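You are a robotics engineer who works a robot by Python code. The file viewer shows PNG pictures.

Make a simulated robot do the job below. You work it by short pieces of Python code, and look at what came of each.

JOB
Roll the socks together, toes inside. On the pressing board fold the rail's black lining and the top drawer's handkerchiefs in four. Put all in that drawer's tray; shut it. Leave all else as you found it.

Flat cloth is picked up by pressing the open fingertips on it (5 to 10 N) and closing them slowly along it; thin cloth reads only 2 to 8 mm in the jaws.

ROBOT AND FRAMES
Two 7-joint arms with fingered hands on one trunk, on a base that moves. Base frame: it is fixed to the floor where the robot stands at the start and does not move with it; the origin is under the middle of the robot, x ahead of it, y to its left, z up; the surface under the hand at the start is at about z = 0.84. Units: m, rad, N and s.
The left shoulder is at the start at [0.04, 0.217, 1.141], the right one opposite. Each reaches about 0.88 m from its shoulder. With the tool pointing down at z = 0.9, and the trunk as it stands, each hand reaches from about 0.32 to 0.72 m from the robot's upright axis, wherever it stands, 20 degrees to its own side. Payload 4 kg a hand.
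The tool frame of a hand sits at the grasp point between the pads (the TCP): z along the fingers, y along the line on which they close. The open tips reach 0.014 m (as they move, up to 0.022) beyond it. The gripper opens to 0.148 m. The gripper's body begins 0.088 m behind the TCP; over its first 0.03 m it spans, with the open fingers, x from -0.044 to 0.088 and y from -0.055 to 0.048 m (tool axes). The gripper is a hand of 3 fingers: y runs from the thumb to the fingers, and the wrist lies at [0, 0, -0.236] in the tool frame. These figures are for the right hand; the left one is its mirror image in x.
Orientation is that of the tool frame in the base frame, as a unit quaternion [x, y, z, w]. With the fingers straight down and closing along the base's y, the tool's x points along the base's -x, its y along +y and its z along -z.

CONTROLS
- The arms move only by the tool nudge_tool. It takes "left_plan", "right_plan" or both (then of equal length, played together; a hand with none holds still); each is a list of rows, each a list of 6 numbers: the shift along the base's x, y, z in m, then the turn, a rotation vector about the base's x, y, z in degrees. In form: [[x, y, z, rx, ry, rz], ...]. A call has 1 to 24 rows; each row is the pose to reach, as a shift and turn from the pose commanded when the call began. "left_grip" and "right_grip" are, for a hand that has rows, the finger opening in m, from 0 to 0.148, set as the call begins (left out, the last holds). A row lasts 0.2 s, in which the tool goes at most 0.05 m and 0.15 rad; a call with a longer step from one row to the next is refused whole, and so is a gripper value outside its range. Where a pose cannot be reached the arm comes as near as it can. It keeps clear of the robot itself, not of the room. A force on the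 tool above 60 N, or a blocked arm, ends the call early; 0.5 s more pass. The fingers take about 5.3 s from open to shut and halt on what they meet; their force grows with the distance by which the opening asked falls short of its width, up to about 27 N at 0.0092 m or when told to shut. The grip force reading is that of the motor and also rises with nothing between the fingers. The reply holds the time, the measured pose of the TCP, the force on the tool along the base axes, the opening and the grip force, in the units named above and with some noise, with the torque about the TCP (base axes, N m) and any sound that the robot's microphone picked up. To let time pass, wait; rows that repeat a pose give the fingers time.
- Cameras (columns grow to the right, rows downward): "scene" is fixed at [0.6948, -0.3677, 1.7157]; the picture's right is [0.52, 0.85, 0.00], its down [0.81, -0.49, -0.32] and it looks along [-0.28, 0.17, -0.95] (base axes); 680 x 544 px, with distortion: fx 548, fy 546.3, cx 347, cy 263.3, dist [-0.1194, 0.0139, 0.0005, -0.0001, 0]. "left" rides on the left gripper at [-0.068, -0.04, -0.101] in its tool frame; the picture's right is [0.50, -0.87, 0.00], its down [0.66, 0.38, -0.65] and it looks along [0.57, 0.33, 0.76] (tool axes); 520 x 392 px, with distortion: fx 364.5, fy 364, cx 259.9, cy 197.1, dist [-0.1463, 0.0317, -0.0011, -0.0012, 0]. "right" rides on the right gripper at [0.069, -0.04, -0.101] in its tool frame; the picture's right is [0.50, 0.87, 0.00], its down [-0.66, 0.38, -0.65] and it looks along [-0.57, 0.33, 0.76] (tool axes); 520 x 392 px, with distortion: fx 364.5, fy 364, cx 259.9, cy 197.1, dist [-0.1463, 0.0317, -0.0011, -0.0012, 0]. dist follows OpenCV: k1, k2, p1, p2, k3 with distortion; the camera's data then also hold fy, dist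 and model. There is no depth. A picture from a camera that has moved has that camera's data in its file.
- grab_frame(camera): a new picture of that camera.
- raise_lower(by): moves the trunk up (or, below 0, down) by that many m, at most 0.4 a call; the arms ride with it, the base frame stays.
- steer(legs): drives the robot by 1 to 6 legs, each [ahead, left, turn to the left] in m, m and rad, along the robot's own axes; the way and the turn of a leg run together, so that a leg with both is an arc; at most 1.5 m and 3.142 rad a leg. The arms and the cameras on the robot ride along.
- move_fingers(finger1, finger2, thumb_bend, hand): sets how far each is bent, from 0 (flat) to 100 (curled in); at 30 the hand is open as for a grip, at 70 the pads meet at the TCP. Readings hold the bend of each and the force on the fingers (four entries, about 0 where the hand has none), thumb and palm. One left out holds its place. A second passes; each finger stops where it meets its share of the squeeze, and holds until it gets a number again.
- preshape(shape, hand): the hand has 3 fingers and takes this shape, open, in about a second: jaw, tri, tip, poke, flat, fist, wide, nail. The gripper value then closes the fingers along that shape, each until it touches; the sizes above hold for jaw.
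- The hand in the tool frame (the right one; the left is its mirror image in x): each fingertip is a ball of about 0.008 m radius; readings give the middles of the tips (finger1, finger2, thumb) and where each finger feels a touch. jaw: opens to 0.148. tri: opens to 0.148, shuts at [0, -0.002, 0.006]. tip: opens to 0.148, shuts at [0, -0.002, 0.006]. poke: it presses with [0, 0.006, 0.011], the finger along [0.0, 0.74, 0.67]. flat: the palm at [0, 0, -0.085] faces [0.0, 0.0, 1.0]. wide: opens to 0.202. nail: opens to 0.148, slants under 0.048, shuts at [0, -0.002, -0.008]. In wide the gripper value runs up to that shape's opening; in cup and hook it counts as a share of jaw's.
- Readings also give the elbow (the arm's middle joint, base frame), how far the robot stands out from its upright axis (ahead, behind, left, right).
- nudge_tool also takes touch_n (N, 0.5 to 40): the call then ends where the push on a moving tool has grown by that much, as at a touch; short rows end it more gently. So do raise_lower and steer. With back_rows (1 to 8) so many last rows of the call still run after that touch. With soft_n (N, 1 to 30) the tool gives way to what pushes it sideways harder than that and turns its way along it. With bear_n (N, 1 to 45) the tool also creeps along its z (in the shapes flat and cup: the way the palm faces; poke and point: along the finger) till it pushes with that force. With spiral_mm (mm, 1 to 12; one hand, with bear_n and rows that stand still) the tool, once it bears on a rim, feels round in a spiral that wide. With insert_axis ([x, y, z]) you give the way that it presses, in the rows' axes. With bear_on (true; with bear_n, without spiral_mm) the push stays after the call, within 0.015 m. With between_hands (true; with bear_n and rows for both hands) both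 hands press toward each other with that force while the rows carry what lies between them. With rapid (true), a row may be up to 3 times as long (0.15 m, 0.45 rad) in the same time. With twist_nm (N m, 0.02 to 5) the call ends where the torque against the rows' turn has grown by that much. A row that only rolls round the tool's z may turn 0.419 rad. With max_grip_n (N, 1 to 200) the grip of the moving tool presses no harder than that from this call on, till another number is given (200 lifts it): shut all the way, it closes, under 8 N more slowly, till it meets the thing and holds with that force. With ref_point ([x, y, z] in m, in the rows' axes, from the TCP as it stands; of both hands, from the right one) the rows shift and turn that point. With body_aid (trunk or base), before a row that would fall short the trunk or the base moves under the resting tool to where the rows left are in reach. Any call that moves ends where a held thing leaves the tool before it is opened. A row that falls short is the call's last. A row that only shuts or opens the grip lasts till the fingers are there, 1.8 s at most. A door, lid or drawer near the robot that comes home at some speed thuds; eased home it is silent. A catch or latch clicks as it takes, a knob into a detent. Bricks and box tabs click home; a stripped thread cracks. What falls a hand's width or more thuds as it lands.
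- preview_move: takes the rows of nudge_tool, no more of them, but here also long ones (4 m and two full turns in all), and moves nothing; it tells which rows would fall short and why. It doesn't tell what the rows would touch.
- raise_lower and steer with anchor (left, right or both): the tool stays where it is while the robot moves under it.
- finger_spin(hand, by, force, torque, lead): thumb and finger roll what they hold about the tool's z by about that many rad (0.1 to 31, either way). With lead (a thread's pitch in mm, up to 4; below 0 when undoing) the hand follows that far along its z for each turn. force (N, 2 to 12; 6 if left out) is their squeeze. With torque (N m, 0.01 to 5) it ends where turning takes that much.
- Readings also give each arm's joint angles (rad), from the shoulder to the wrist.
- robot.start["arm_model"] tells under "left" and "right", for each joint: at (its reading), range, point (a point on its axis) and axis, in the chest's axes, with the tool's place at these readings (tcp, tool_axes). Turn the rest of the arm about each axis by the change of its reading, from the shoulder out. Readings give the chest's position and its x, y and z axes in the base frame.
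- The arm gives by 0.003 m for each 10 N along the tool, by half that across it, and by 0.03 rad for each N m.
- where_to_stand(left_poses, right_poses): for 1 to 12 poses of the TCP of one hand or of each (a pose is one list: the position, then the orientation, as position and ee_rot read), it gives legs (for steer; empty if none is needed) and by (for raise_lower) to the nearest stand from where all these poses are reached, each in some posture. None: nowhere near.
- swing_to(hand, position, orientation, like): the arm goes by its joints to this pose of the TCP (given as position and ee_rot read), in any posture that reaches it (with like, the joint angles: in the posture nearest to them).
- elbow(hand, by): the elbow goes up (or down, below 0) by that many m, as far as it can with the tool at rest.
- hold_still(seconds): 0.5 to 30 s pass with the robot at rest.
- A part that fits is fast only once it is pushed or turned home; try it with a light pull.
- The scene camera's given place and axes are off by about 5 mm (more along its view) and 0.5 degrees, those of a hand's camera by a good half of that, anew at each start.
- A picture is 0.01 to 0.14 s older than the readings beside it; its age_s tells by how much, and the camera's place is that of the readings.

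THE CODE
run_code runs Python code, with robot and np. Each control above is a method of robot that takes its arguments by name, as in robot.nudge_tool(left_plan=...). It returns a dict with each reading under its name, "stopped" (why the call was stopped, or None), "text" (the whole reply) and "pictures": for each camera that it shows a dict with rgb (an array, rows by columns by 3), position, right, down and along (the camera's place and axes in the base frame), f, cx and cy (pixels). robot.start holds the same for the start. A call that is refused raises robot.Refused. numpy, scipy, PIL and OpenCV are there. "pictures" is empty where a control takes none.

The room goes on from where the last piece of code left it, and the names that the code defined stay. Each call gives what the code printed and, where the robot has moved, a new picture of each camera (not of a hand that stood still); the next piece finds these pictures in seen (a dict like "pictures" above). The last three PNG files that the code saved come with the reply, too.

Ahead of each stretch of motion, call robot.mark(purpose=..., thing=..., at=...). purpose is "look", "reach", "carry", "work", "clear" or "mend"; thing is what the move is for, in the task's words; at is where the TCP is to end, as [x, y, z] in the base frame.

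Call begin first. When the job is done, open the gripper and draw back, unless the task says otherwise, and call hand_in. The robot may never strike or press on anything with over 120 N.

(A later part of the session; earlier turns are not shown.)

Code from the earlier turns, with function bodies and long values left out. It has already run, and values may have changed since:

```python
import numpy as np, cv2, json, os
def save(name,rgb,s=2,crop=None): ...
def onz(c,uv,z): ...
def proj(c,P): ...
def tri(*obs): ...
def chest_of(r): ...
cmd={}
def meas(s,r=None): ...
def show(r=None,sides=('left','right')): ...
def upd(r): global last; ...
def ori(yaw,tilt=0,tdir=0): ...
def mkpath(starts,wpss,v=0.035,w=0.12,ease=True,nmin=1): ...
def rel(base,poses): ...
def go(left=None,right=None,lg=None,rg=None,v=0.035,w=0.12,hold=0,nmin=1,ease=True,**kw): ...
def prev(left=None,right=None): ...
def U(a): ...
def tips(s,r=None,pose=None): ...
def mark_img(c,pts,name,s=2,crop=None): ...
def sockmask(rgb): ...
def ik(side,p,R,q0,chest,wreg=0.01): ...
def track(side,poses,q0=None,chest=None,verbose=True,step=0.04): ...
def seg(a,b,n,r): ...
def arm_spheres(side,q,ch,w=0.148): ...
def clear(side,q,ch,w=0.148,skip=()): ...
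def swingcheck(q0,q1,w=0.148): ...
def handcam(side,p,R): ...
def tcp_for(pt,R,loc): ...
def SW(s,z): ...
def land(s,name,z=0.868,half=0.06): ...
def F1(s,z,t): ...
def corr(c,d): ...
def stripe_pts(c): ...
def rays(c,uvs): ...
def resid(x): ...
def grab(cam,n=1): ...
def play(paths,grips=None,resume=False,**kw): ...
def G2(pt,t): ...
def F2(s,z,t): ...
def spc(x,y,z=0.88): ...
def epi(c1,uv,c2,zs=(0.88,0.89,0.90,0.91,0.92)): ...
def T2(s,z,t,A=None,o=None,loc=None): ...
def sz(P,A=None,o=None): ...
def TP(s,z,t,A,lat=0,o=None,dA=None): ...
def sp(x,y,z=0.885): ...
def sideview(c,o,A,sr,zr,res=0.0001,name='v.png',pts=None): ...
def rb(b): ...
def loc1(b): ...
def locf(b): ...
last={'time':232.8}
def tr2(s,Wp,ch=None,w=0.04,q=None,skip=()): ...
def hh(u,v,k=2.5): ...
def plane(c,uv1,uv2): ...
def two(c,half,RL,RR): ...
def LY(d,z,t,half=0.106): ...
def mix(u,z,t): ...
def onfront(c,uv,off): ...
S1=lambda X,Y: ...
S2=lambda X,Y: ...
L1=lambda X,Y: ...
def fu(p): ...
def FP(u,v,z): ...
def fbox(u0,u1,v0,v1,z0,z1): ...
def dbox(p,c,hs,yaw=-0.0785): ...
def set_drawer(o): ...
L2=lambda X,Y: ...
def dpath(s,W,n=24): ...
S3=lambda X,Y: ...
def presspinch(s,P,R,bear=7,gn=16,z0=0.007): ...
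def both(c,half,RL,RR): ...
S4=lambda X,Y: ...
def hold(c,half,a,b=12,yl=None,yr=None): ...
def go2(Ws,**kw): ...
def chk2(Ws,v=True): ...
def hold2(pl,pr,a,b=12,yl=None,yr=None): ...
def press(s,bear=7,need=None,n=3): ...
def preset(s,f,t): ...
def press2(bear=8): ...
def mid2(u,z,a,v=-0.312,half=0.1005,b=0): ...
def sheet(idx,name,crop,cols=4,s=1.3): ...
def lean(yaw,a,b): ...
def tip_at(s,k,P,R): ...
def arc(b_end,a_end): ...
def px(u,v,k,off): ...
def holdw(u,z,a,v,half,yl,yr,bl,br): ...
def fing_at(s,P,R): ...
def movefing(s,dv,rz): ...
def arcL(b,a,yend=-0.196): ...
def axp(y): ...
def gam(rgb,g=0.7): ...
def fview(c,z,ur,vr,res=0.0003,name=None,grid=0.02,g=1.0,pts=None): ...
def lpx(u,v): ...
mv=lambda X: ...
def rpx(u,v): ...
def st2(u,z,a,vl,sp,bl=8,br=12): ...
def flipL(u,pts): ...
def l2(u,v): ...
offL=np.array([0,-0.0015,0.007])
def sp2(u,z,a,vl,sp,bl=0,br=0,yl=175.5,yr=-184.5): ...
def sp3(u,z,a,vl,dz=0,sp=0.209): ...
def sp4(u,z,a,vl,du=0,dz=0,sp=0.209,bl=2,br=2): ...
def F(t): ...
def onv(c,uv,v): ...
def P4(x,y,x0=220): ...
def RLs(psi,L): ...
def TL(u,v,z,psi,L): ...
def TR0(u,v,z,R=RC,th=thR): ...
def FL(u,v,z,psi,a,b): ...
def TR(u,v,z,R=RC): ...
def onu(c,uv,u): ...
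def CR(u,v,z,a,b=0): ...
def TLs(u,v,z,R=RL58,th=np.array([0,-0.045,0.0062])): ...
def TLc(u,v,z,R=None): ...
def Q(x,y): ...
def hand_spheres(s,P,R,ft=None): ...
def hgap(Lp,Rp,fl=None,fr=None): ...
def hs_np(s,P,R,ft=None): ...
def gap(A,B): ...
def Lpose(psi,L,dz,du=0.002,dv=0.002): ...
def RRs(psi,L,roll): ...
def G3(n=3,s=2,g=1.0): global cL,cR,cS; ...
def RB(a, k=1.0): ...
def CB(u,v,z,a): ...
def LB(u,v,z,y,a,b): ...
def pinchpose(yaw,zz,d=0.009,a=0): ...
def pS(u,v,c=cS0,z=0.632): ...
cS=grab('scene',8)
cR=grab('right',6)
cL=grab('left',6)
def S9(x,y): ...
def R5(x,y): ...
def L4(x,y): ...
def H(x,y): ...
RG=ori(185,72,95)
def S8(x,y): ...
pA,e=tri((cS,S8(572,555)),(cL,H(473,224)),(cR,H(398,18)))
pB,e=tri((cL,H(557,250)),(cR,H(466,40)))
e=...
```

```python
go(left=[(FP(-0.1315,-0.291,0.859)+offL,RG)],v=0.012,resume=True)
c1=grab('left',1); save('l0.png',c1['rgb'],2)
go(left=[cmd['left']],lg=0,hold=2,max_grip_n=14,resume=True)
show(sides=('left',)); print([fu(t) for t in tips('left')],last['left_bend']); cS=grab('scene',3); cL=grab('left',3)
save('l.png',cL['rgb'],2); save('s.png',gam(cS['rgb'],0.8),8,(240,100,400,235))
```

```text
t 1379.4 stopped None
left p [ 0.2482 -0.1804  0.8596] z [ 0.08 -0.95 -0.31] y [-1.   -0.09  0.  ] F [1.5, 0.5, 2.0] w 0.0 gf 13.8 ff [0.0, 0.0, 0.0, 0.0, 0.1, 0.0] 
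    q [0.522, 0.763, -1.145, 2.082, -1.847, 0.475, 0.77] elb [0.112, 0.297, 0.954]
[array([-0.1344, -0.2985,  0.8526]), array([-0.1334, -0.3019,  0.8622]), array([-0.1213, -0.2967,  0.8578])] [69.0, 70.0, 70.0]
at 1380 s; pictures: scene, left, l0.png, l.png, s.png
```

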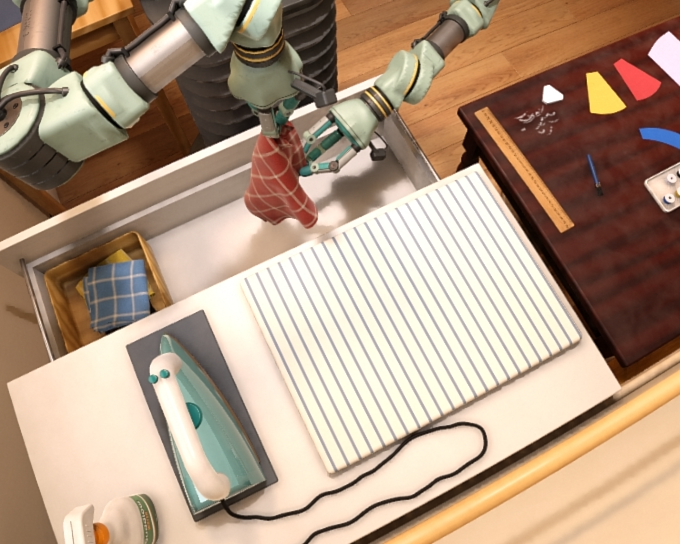

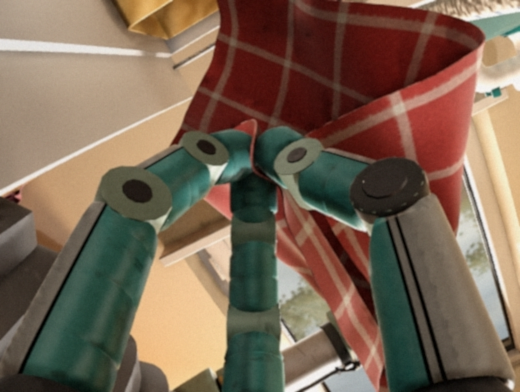

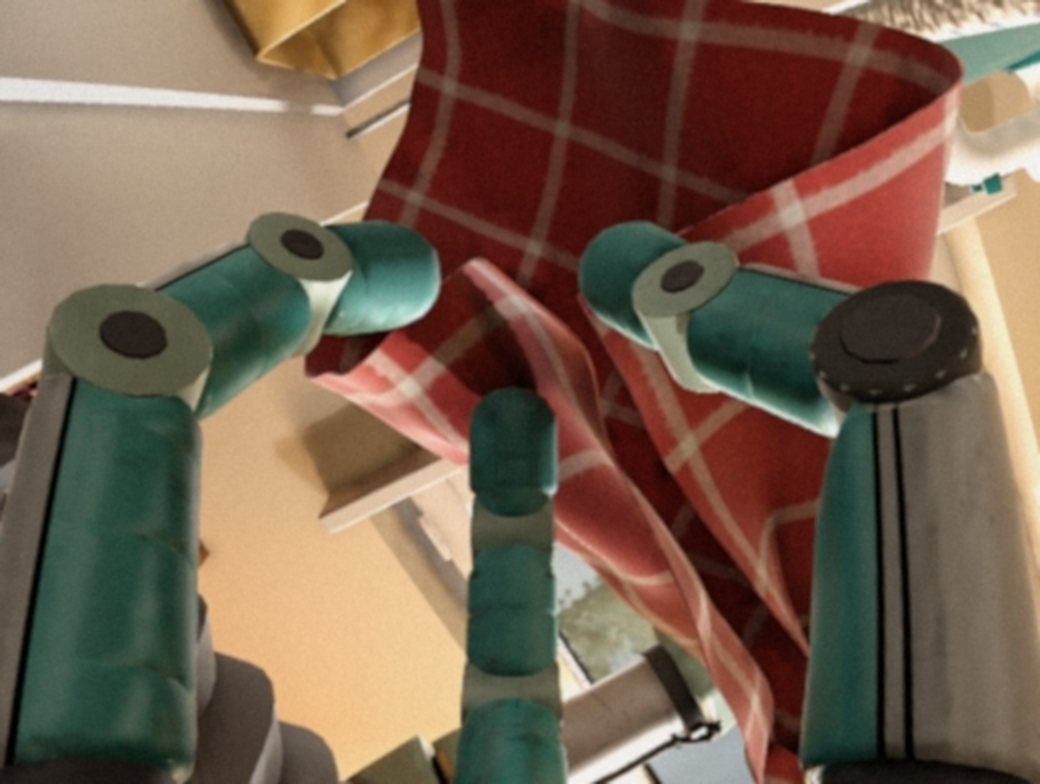

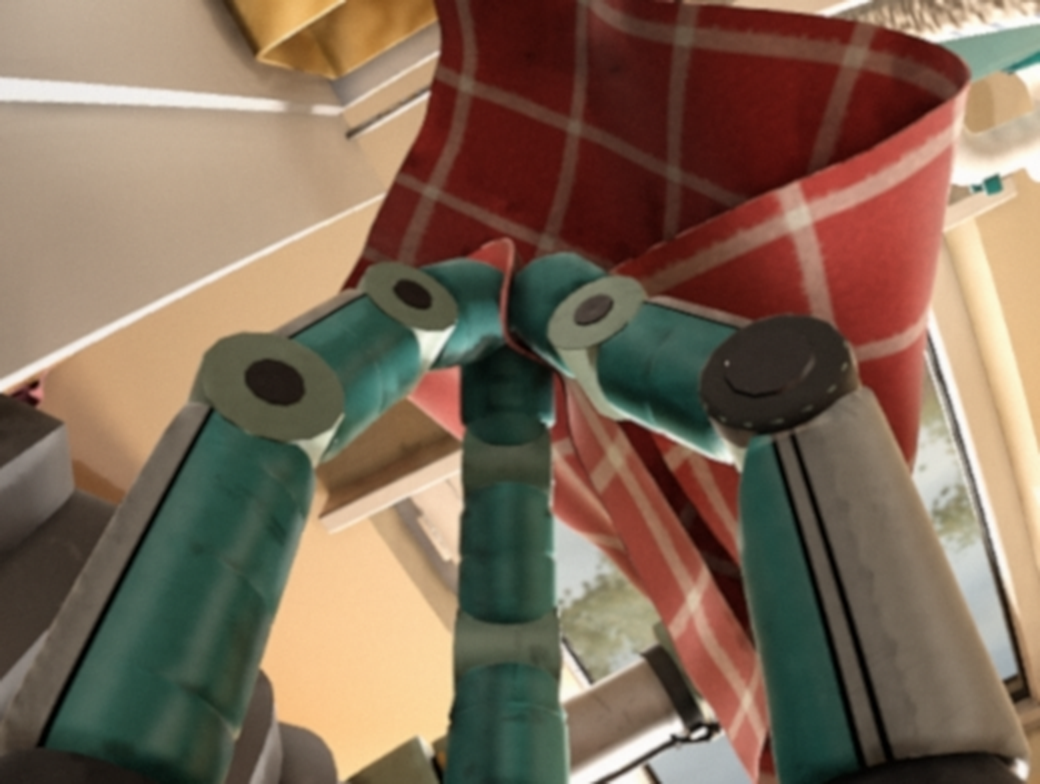

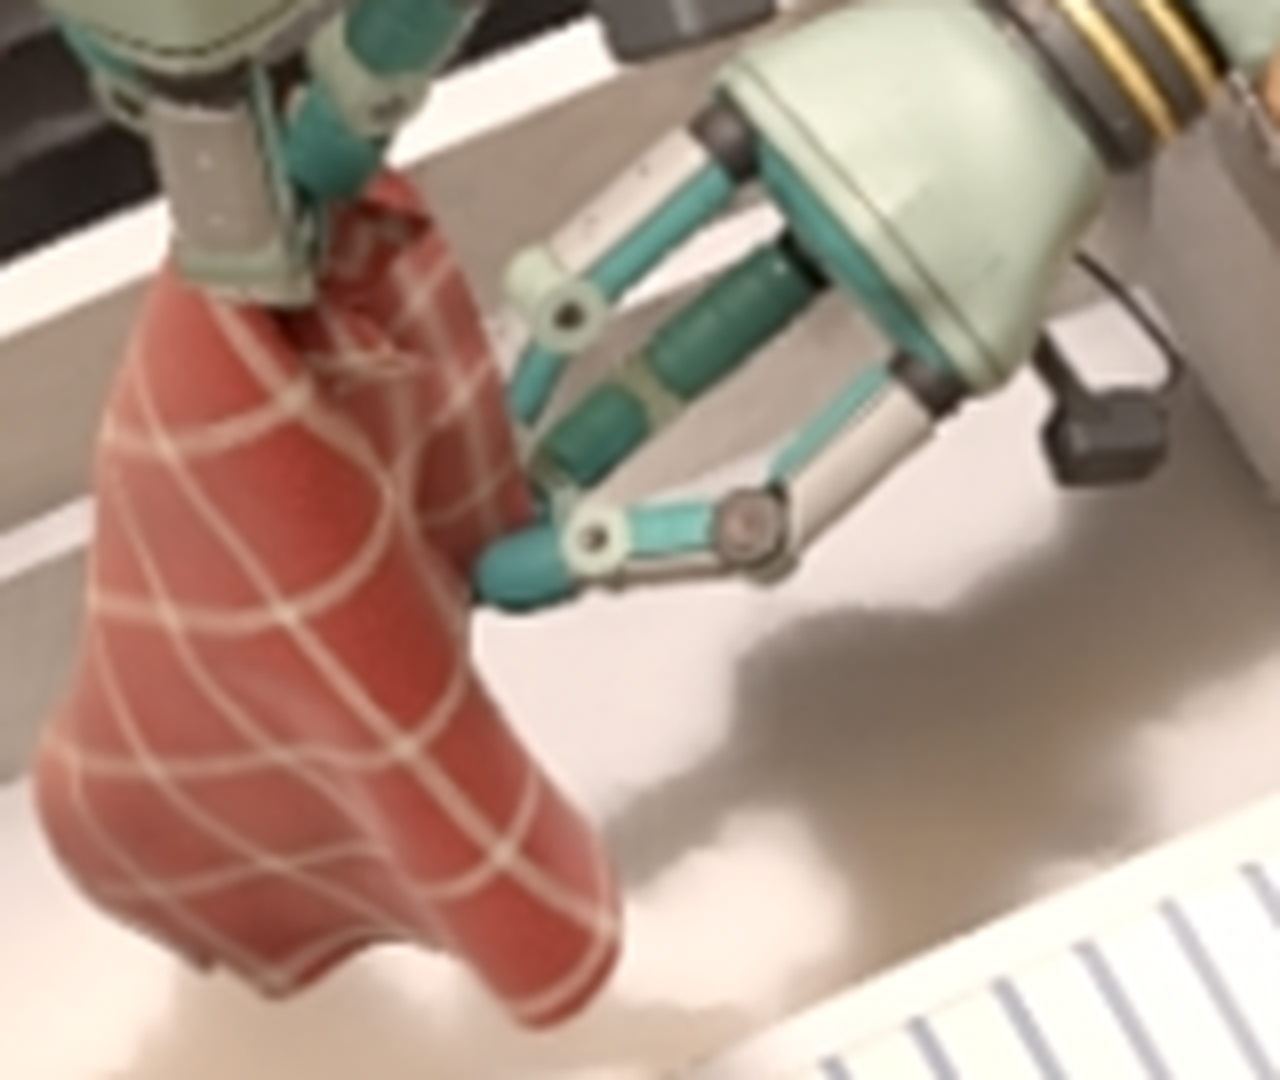

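```python
Ws=[((FP(-0.122,-0.205,0.93)+offL,ori(183,54,93)),LB(-0.105,-0.312,1.085,-122,0,0)),
    ((FP(-0.095,-0.113,1.022)+offL,lean(179,4,28)),LB(-0.09,-0.28,1.11,-155,4,-1)),
    sp4(-0.05,1.125,12,-0.048,sp=0.192)]
if chk2(Ws):
    robot.mark(purpose='work',thing='red handkerchief',at=list(Ws[-1][1][0]))
    go2(Ws,v=0.025,w=0.1)
    upd(robot.hold_still(seconds=0.6))
show(); G3(4)
```

```text
[ 0.26 -0.1   0.94] err 0.000 0.0 q [ 0.85  0.97 -1.1   2.28 -1.93  0.93  0.97] elb [0.14 0.35 1.05] wr [0.25 0.09 1.08]
       [('top', 0.121), ('panel', 0.149), ('dleft', 0.165)]
[ 0.3  -0.01  1.03] err 0.000 0.0 q [ 1.39  1.   -1.18  2.2  -1.87  1.61  0.78] elb [0.18 0.35 1.16] wr [0.29 0.1  1.24]
       [('top', 0.193), ('panel', 0.255), ('dleft', 0.259)]
[0.35 0.05 1.13] err 0.000 0.0 q [ 1.92  0.86 -1.45  2.03 -2.09  2.11  0.48] elb [0.2  0.32 1.29] wr [0.3  0.07 1.36]
       [('top', 0.28), ('panel', 0.353), ('dleft', 0.358)]
[ 0.27 -0.2   1.08] err 0.000 0.0 q [ 1.78  0.35 -1.39  1.96  2.59 -2.14 -1.85] elb [ 0.24 -0.48  1.27] wr [ 0.27 -0.2   1.32]
       [('top', 0.249), ('handle', 0.273), ('panel', 0.296)]
[ 0.29 -0.17  1.11] err 0.000 0.0 q [ 1.92  0.28 -1.5   1.88  2.52 -1.97 -1.39] elb [ 0.24 -0.45  1.32] wr [ 0.27 -0.17  1.35]
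       [('top', 0.267), ('handle', 0.319), ('panel', 0.325)]
[ 0.33 -0.14  1.13] err 0.000 0.0 q [ 2.01  0.18 -1.59  1.76  2.38 -1.83 -0.99] elb [ 0.23 -0.41  1.35] wr [ 0.28 -0.14  1.36]
       [('top', 0.274), ('handle', 0.353), ('panel', 0.354)]
every row is in reach
left fingertips at the last pose, as now bent (base frame): [[0.346, 0.061, 1.117], [0.345, 0.051, 1.117], [0.358, 0.055, 1.12]]
right fingertips at the last pose, as now bent (base frame): [[0.328, -0.144, 1.115], [0.329, -0.129, 1.116], [0.341, -0.137, 1.117]]
t 1384.9 stopped None
left p [0.3482 0.0558 1.1253] z [ 0.21 -0.05 -0.98] y [-0.97  0.08 -0.21] F [1.9, -0.7, -0.2] w 0.0 gf 14.3 ff [0.1, 0.0, 0.0, 0.0, 0.0, 0.1] 
    q [1.901, 0.874, -1.421, 2.063, -2.114, 2.126, 0.48] elb [0.204, 0.319, 1.28]
right p [ 0.3329 -0.1358  1.1228] z [ 0.21  0.02 -0.98] y [-0.97  0.08 -0.21] F [0.4, -1.7, 1.2] w 0.0 gf 13.9 ff [0.0, 0.0, 0.0, 0.0, 0.0, 0.0] 
    q [2.033, 0.185, -1.604, 1.784, 2.368, -1.798, -0.986] elb [0.23, -0.418, 1.354]
at 1385 s; pictures: scene, right, left, s.png, l.png, r.png
```

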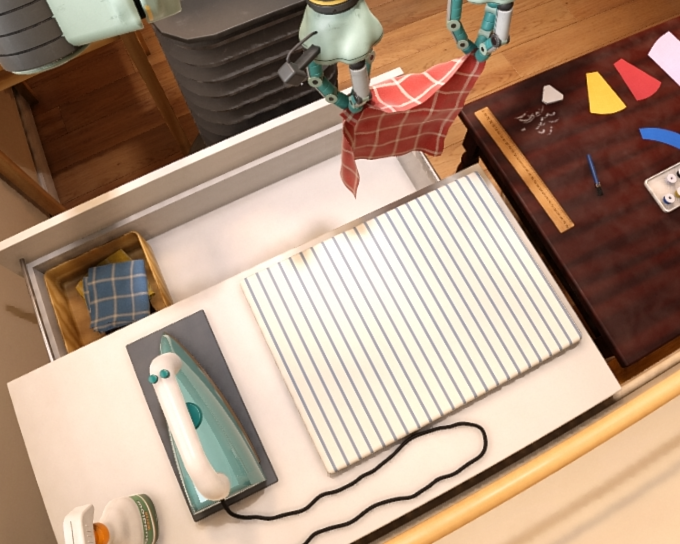

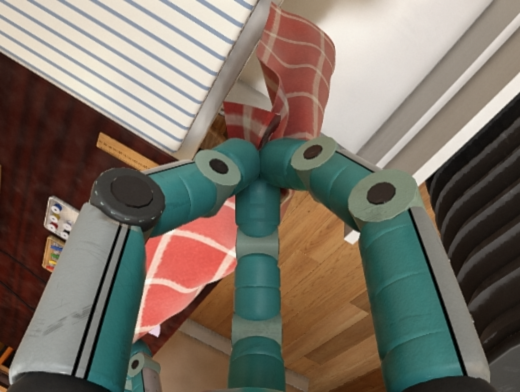

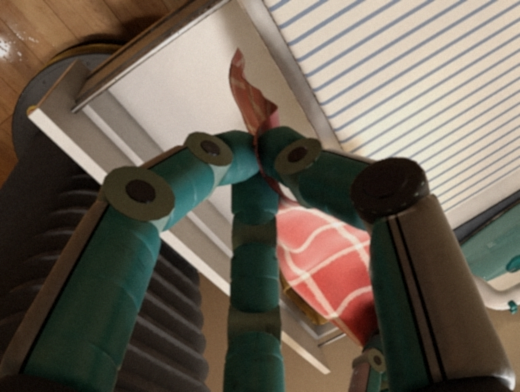

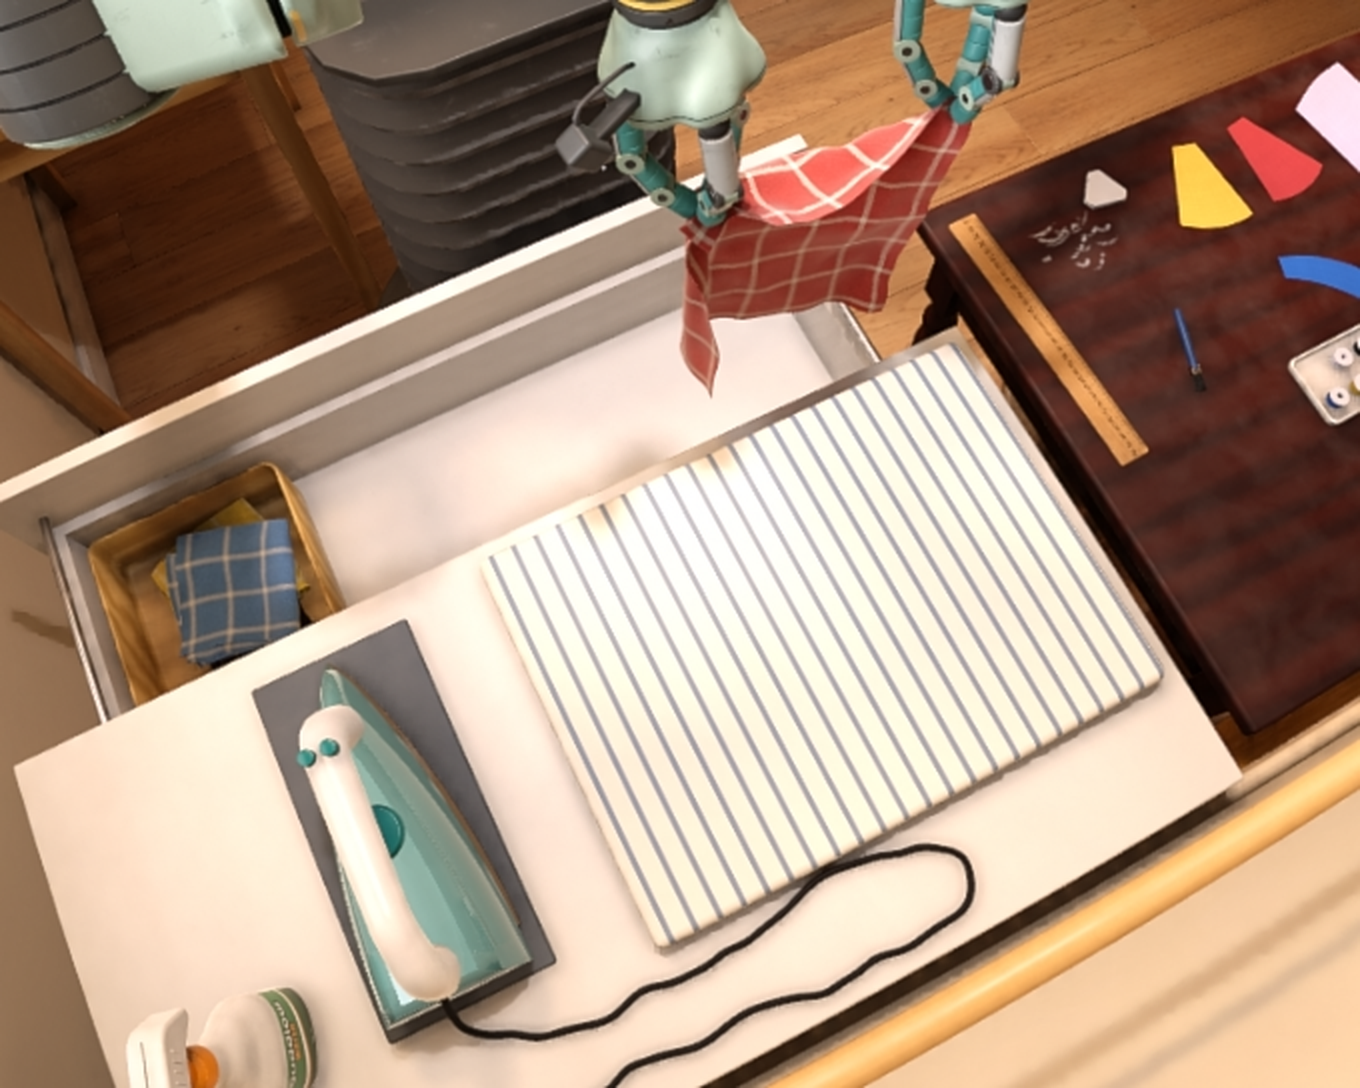

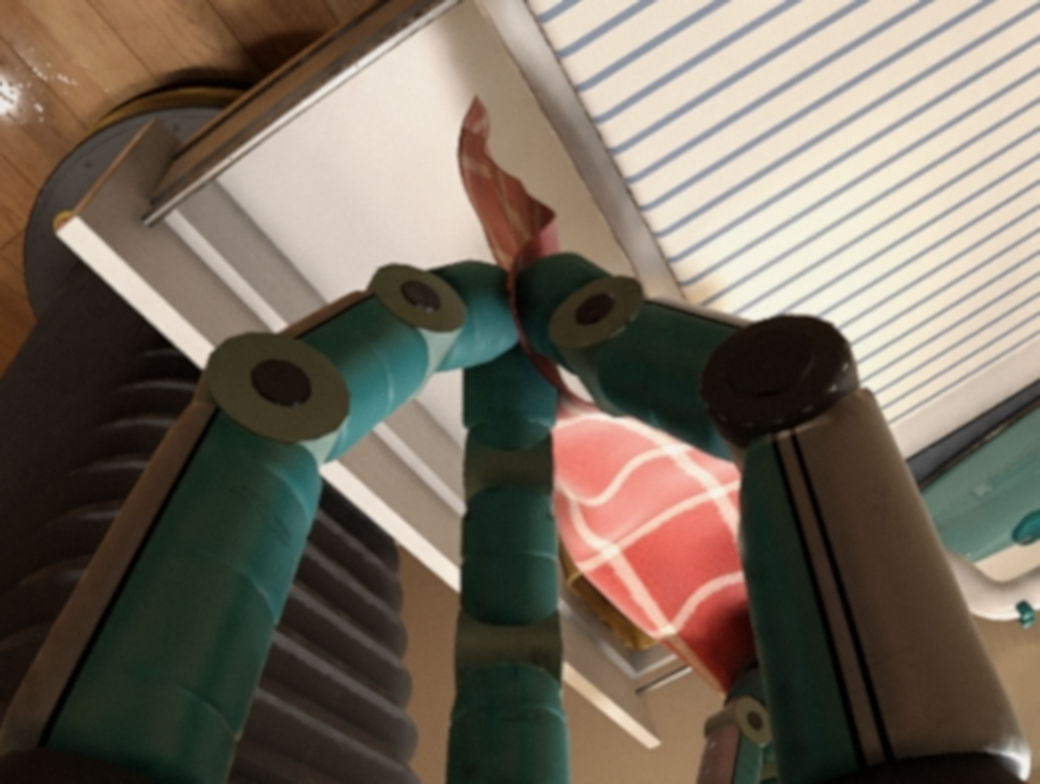

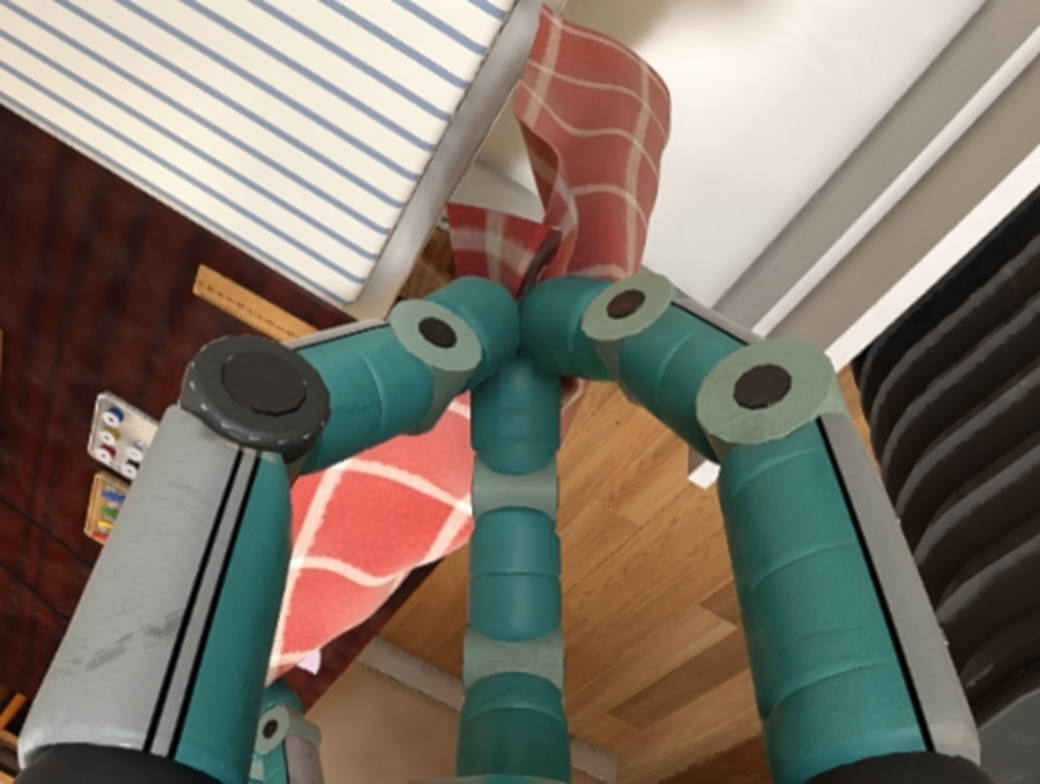

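```python
Ws=[sp4(0.04,1.13,18,-0.04,sp=0.2),sp4(0.135,1.122,23,-0.036,sp=0.205)]
if chk2(Ws):
    go2(Ws,v=0.02,w=0.1)
    upd(robot.hold_still(seconds=0.8))
show(); G3(4)
```

```text
[0.44 0.06 1.14] err 0.000 0.0 q [ 1.88  0.79 -1.47  1.78 -2.2   2.01  0.33] elb [0.23 0.3  1.28] wr [0.37 0.07 1.36]
       [('top', 0.28), ('rail', 0.321), ('panel', 0.35)]
[0.53 0.05 1.13] err 0.000 0.0 q [ 1.82  0.67 -1.48  1.46 -2.25  1.85  0.21] elb [0.25 0.26 1.27] wr [0.44 0.07 1.35]
       [('rail', 0.238), ('top', 0.272), ('back', 0.28)]
[ 0.42 -0.14  1.13] err 0.000 0.0 q [ 1.95  0.15 -1.59  1.51  2.23 -1.85 -1.2 ] elb [ 0.24 -0.4   1.33] wr [ 0.35 -0.14  1.36]
       [('top', 0.274), ('rail', 0.322), ('handle', 0.333)]
[ 0.52 -0.15  1.12] err 0.000 0.0 q [ 1.85  0.06 -1.55  1.15  2.04 -1.81 -1.48] elb [ 0.26 -0.37  1.29] wr [ 0.43 -0.15  1.34]
       [('rail', 0.24), ('top', 0.266), ('back', 0.281)]
every row is in reach
left fingertips at the last pose, as now bent (base frame): [[0.534, 0.057, 1.114], [0.532, 0.047, 1.115], [0.545, 0.052, 1.119]]
right fingertips at the last pose, as now bent (base frame): [[0.514, -0.158, 1.112], [0.515, -0.144, 1.112], [0.526, -0.152, 1.116]]
t 1389.0 stopped None
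left p [0.5341 0.053  1.122 ] z [ 0.38 -0.06 -0.92] y [-0.92  0.06 -0.39] F [0.7, -0.3, 0.1] w 0.0 gf 13.7 ff [0.0, 0.1, 0.0, 0.1, 0.0, 0.0] 
    q [1.817, 0.682, -1.485, 1.489, -2.257, 1.848, 0.225] elb [0.25, 0.261, 1.269]
right p [ 0.5176 -0.1512  1.1191] z [ 0.39  0.01 -0.92] y [-0.92  0.08 -0.39] F [0.5, -0.4, 1.6] w 0.0 gf 13.8 ff [0.0, 0.0, 0.0, 0.1, 0.0, 0.1] 
    q [1.843, 0.073, -1.536, 1.19, 2.028, -1.82, -1.447] elb [0.259, -0.379, 1.292]
at 1391 s; pictures: scene, right, left, s.png, l.png, r.png
```

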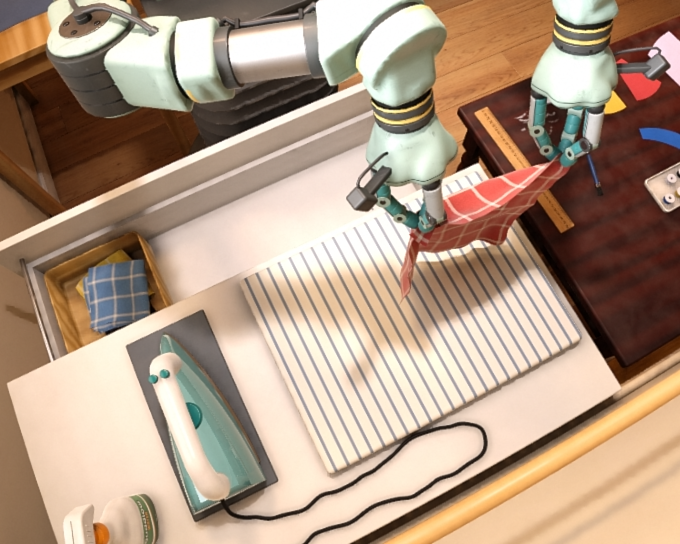

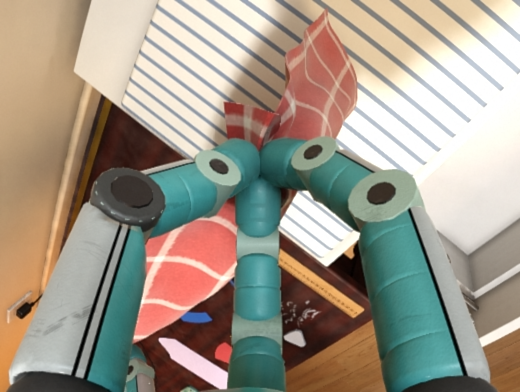

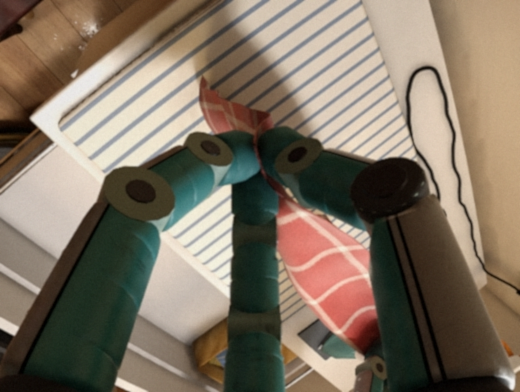

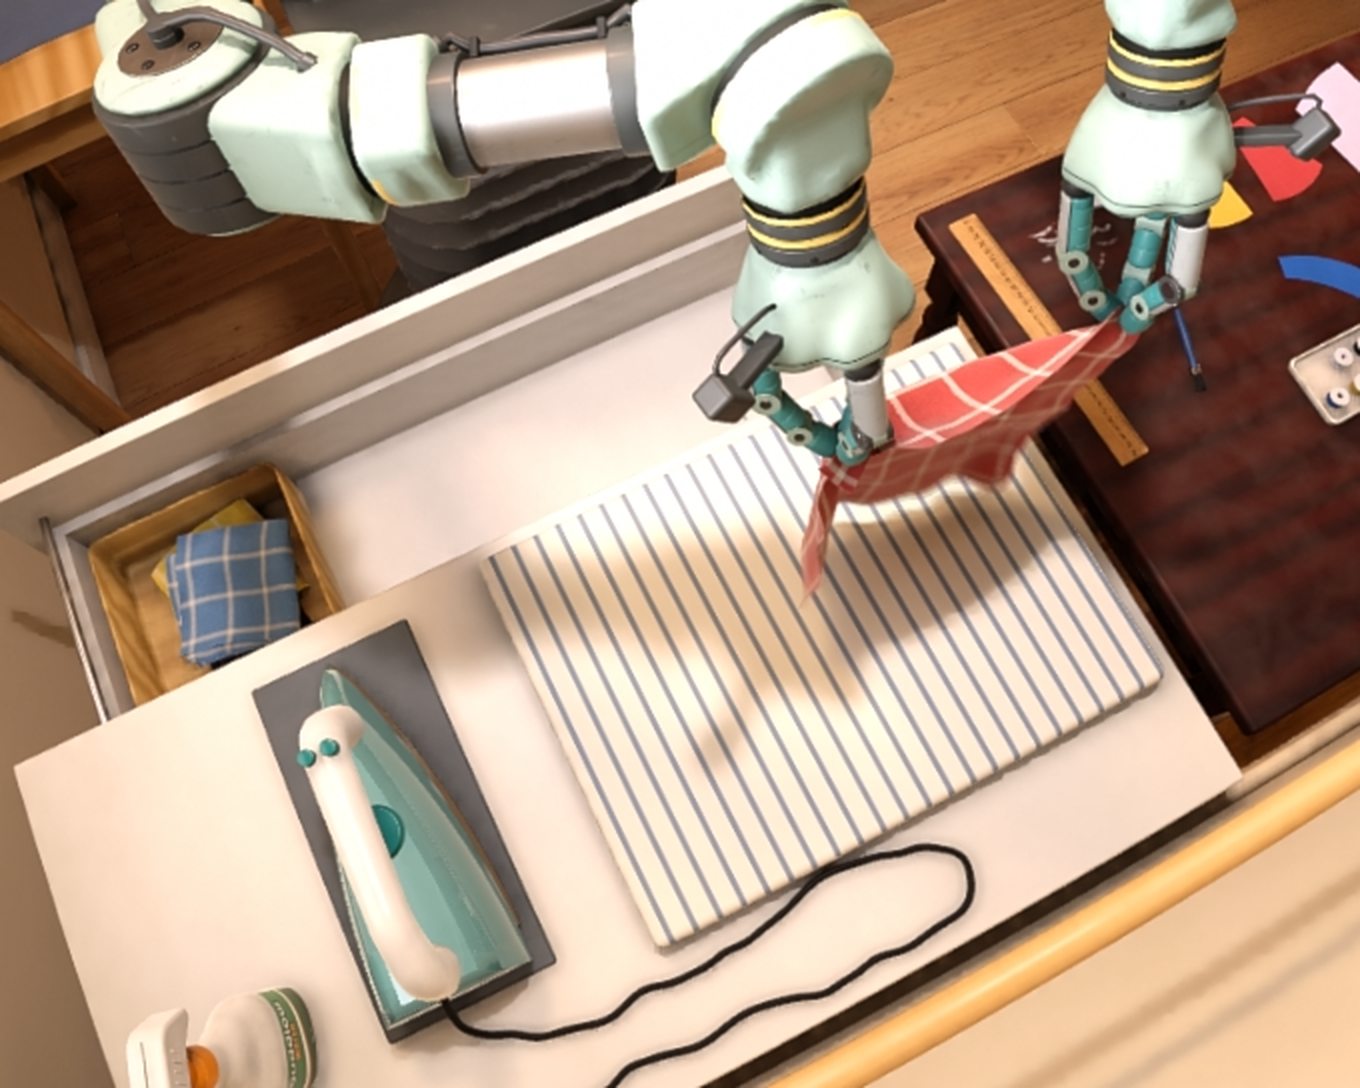

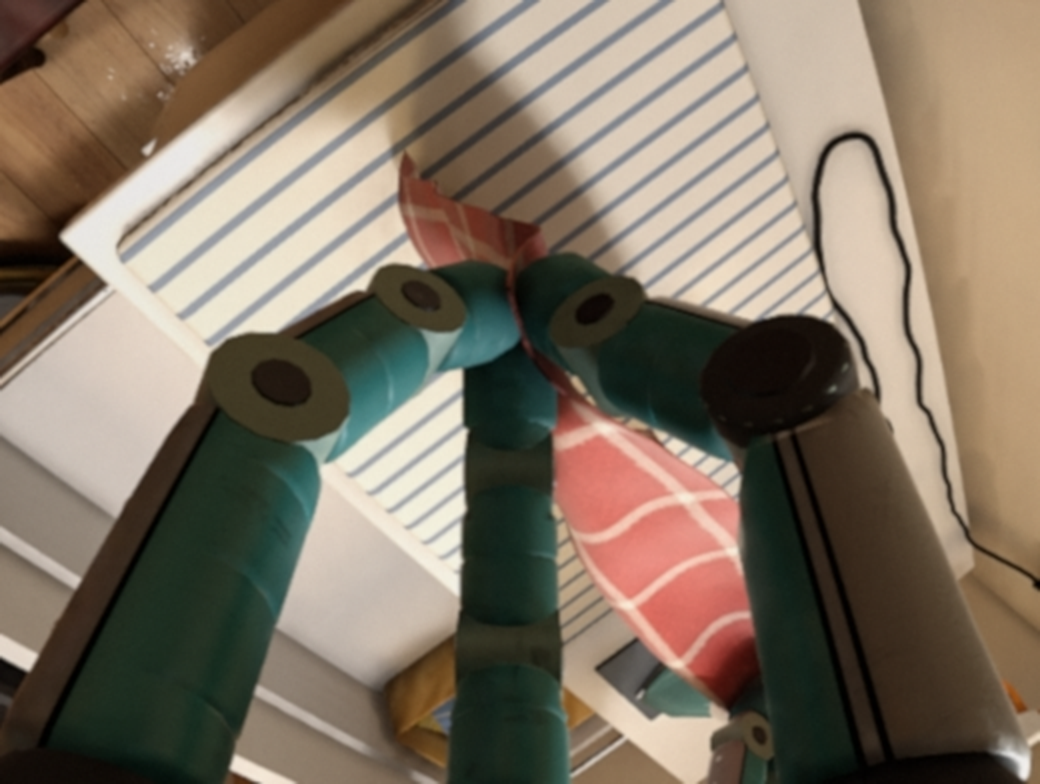

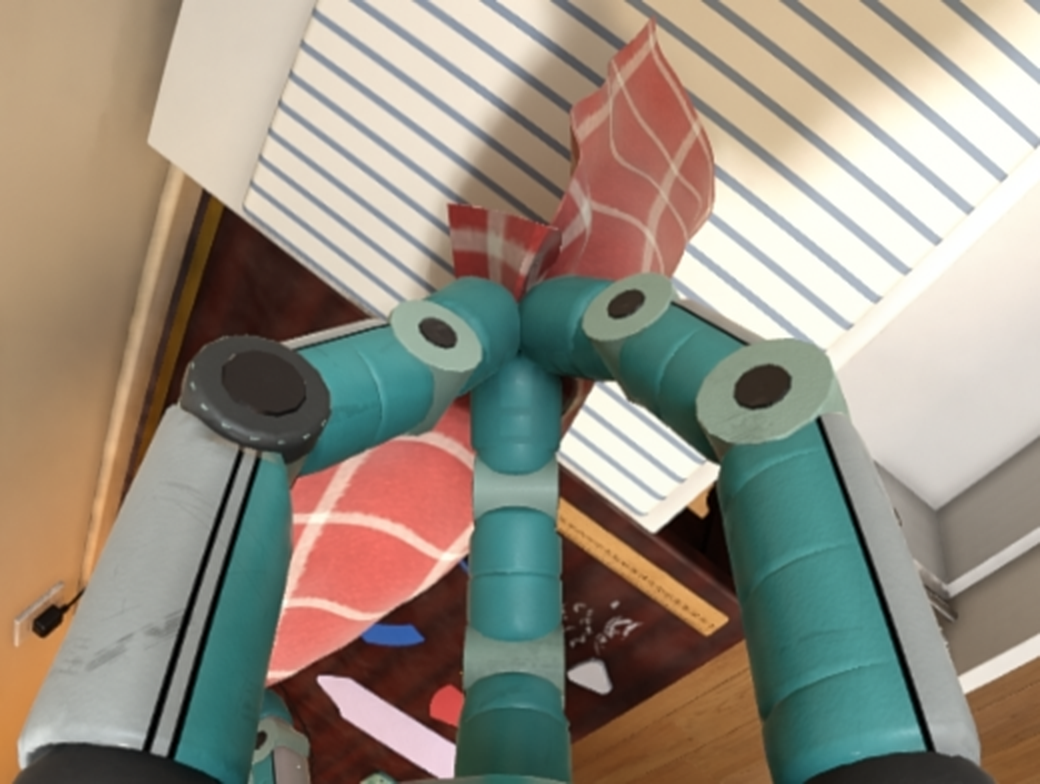

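```python
cS=grab('scene',4); cL=grab('left',4); cR=grab('right',4)
save('s.png',gam(cS['rgb'],0.9),6,(385,140,590,315))
save('l.png',gam(cL['rgb'],0.7),4,(170,50,420,380))
p,e=tri((cS,H(803,602)),(cR,H(652,18))); print('BR',fu(p),e)
for z in (0.87,0.88,0.89,0.9): print(fu(onz(cL,H(407,152),z)),proj(cS,onz(cL,H(407,152),z))*2)
print(fu(meas('left')[0]),fu(meas('right')[0]))
```

```text
BR [ 0.178  -0.2746  0.9331] [0.0015, 0.0015]
[ 0.1592 -0.0697  0.87  ] [[999.2287 494.2895]]
[ 0.1585 -0.0668  0.88  ] [[1004.9286  487.8624]]
[ 0.1578 -0.0639  0.89  ] [[1010.733   481.3127]]
[ 0.1571 -0.061   0.9   ] [[1016.6445  474.6372]]
[ 0.1354 -0.0365  1.122 ] [ 0.135  -0.2414  1.1191]
at 1391 s; pictures: s.png, l.png
```

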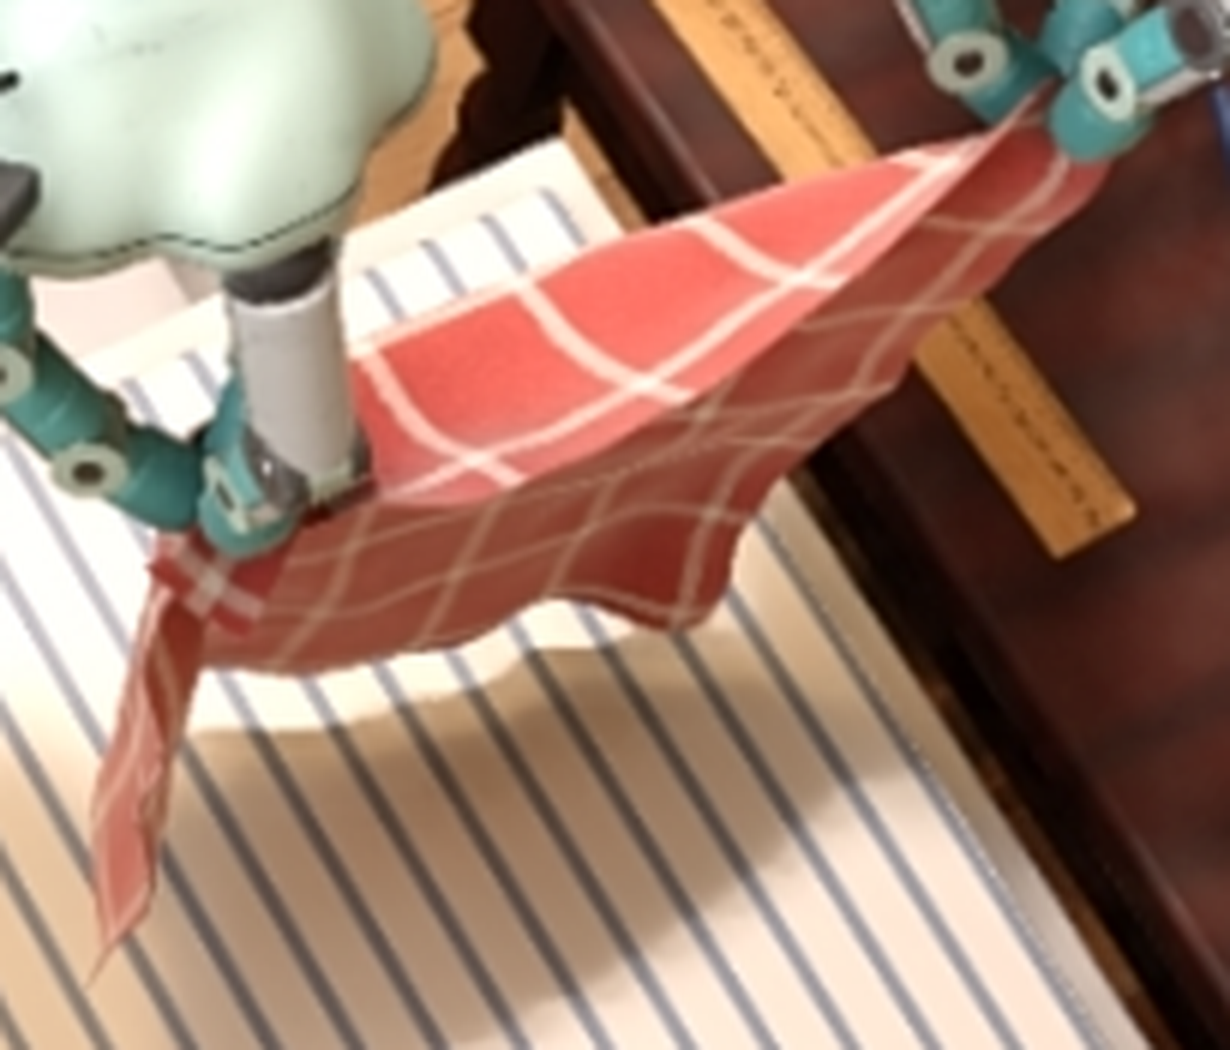

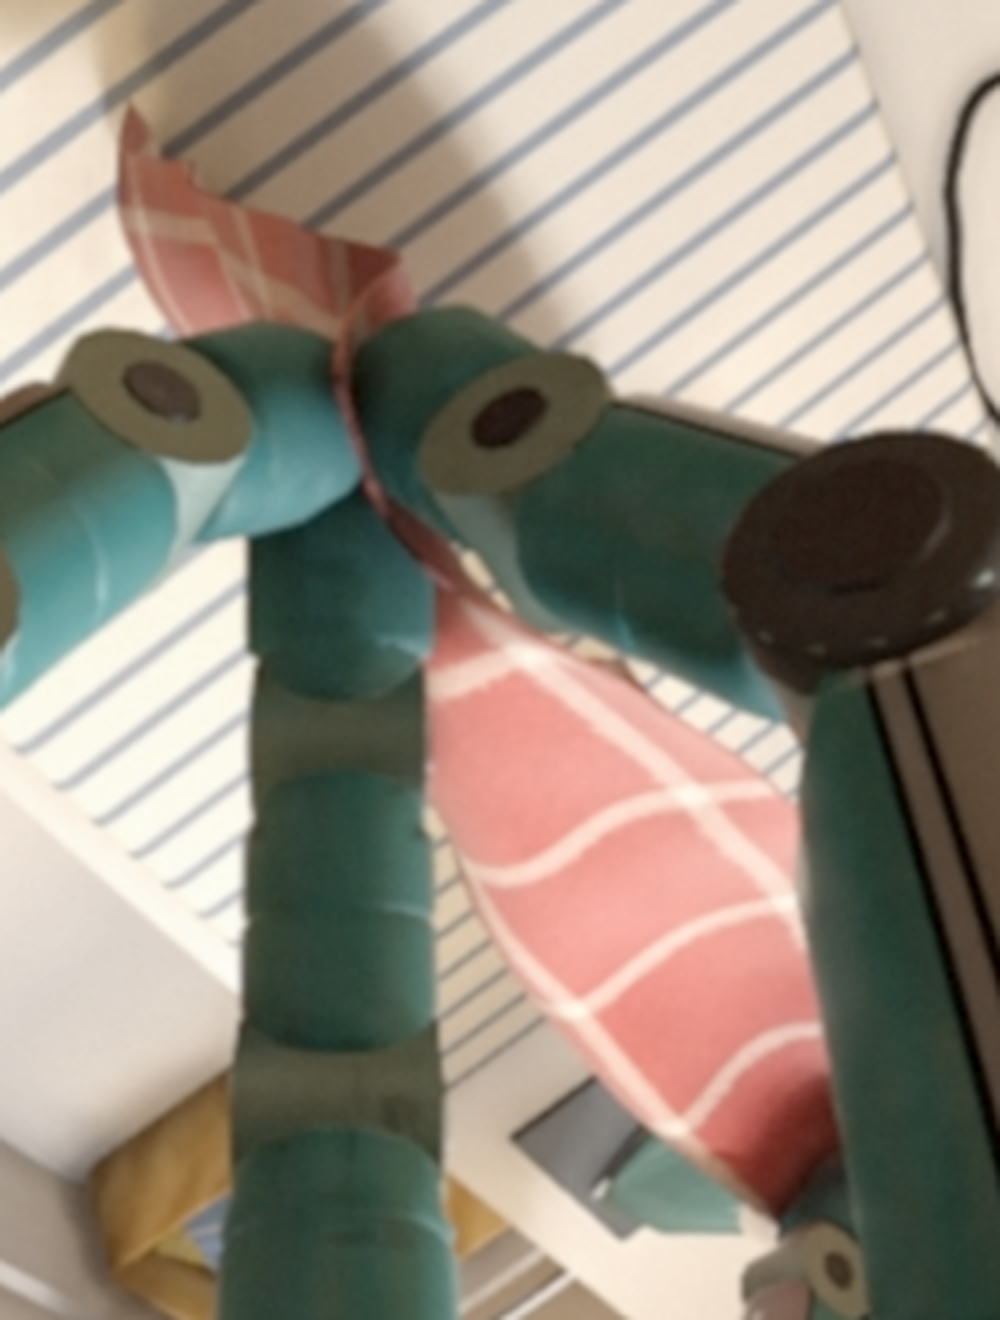

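```python
def S6(x,y): return (385+x/6-0.5,140+y/6-0.5)
def L4(x,y): return (170+x/4-0.5,50+y/4-0.5)
for nm,a,b in [('c4',(950,165),(525,655)),('c3',(803,278),(690,795)),('c2',(640,383),(785,905)),("c2'",(520,285),(575,1012)),("c1'",(365,350),(682,1128))]:
    p,e=tri((cS,S6(*a)),(cL,L4(*b))); print(nm,fu(p),e)
print([fu(t) for t in tips('left')],[fu(t) for t in tips('right')])
for z in (1.09,1.1): print(fu(onz(cS,S6(475,462),z)))
```

```text
c4 [ 0.1422 -0.0697  1.1149] [0.0007, 0.0007]
c3 [ 0.1495 -0.11    1.1101] [0.0009, 0.0009]
c2 [ 0.1533 -0.1508  1.104 ] [0.0011, 0.0011]
c2' [ 0.1186 -0.1563  1.0924] [0.0007, 0.0007]
c1' [ 0.1193 -0.1956  1.0971] [0.0011, 0.0011]
[array([ 0.1353, -0.033 ,  1.1141]), array([ 0.1349, -0.0427,  1.1145]), array([ 0.1474, -0.0372,  1.118 ])] [array([ 0.1327, -0.2481,  1.1108]), array([ 0.1332, -0.2341,  1.1119]), array([ 0.1441, -0.2408,  1.1151])]
[ 0.1482 -0.1851  1.09  ]
[ 0.151  -0.1892  1.1   ]
at 1391 s; pictures: none, as the robot has not moved
```

```python
def sp5(u,z,a,vl,du=0,dz=0,L=0.209,bl=2,br=2):
    return sp4(u,z,a,vl,du,dz,np.sqrt(L*L-du*du-dz*dz),bl,br)
Ws=[sp5(0.14,1.09,22,-0.027,0,0.036)]
if chk2(Ws,False):
    go2(Ws,v=0.01,w=0.1)
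    upd(robot.hold_still(seconds=0.6))
show(); G3(4)
save('s.png',gam(cS['rgb'],0.9),5,(370,130,610,330))
```

```text
every row is in reach
left fingertips at the last pose, as now bent (base frame): [[0.54, 0.066, 1.118], [0.538, 0.056, 1.119], [0.55, 0.061, 1.122]]
right fingertips at the last pose, as now bent (base frame): [[0.519, -0.151, 1.08], [0.52, -0.137, 1.08], [0.531, -0.145, 1.084]]
t 1393.4 stopped None
left p [0.5399 0.0622 1.1261] z [ 0.38 -0.06 -0.92] y [-0.92  0.07 -0.38] F [0.1, -0.9, 0.1] w 0.0 gf 13.8 ff [0.0, 0.1, 0.0, 0.0, 0.0, 0.1] 
    q [1.827, 0.681, -1.494, 1.44, -2.241, 1.854, 0.175] elb [0.25, 0.26, 1.272]
right p [ 0.5225 -0.1441  1.0874] z [ 0.38  0.01 -0.93] y [-0.92  0.08 -0.38] F [1.1, -0.1, 2.0] w 0.0 gf 14.2 ff [0.1, 0.1, 0.1, 0.1, 0.0, 0.1] 
    q [1.787, 0.051, -1.546, 1.171, 1.976, -1.787, -1.457] elb [0.264, -0.372, 1.272]
at 1394 s; pictures: scene, right, left, l.png, r.png, s.png
```

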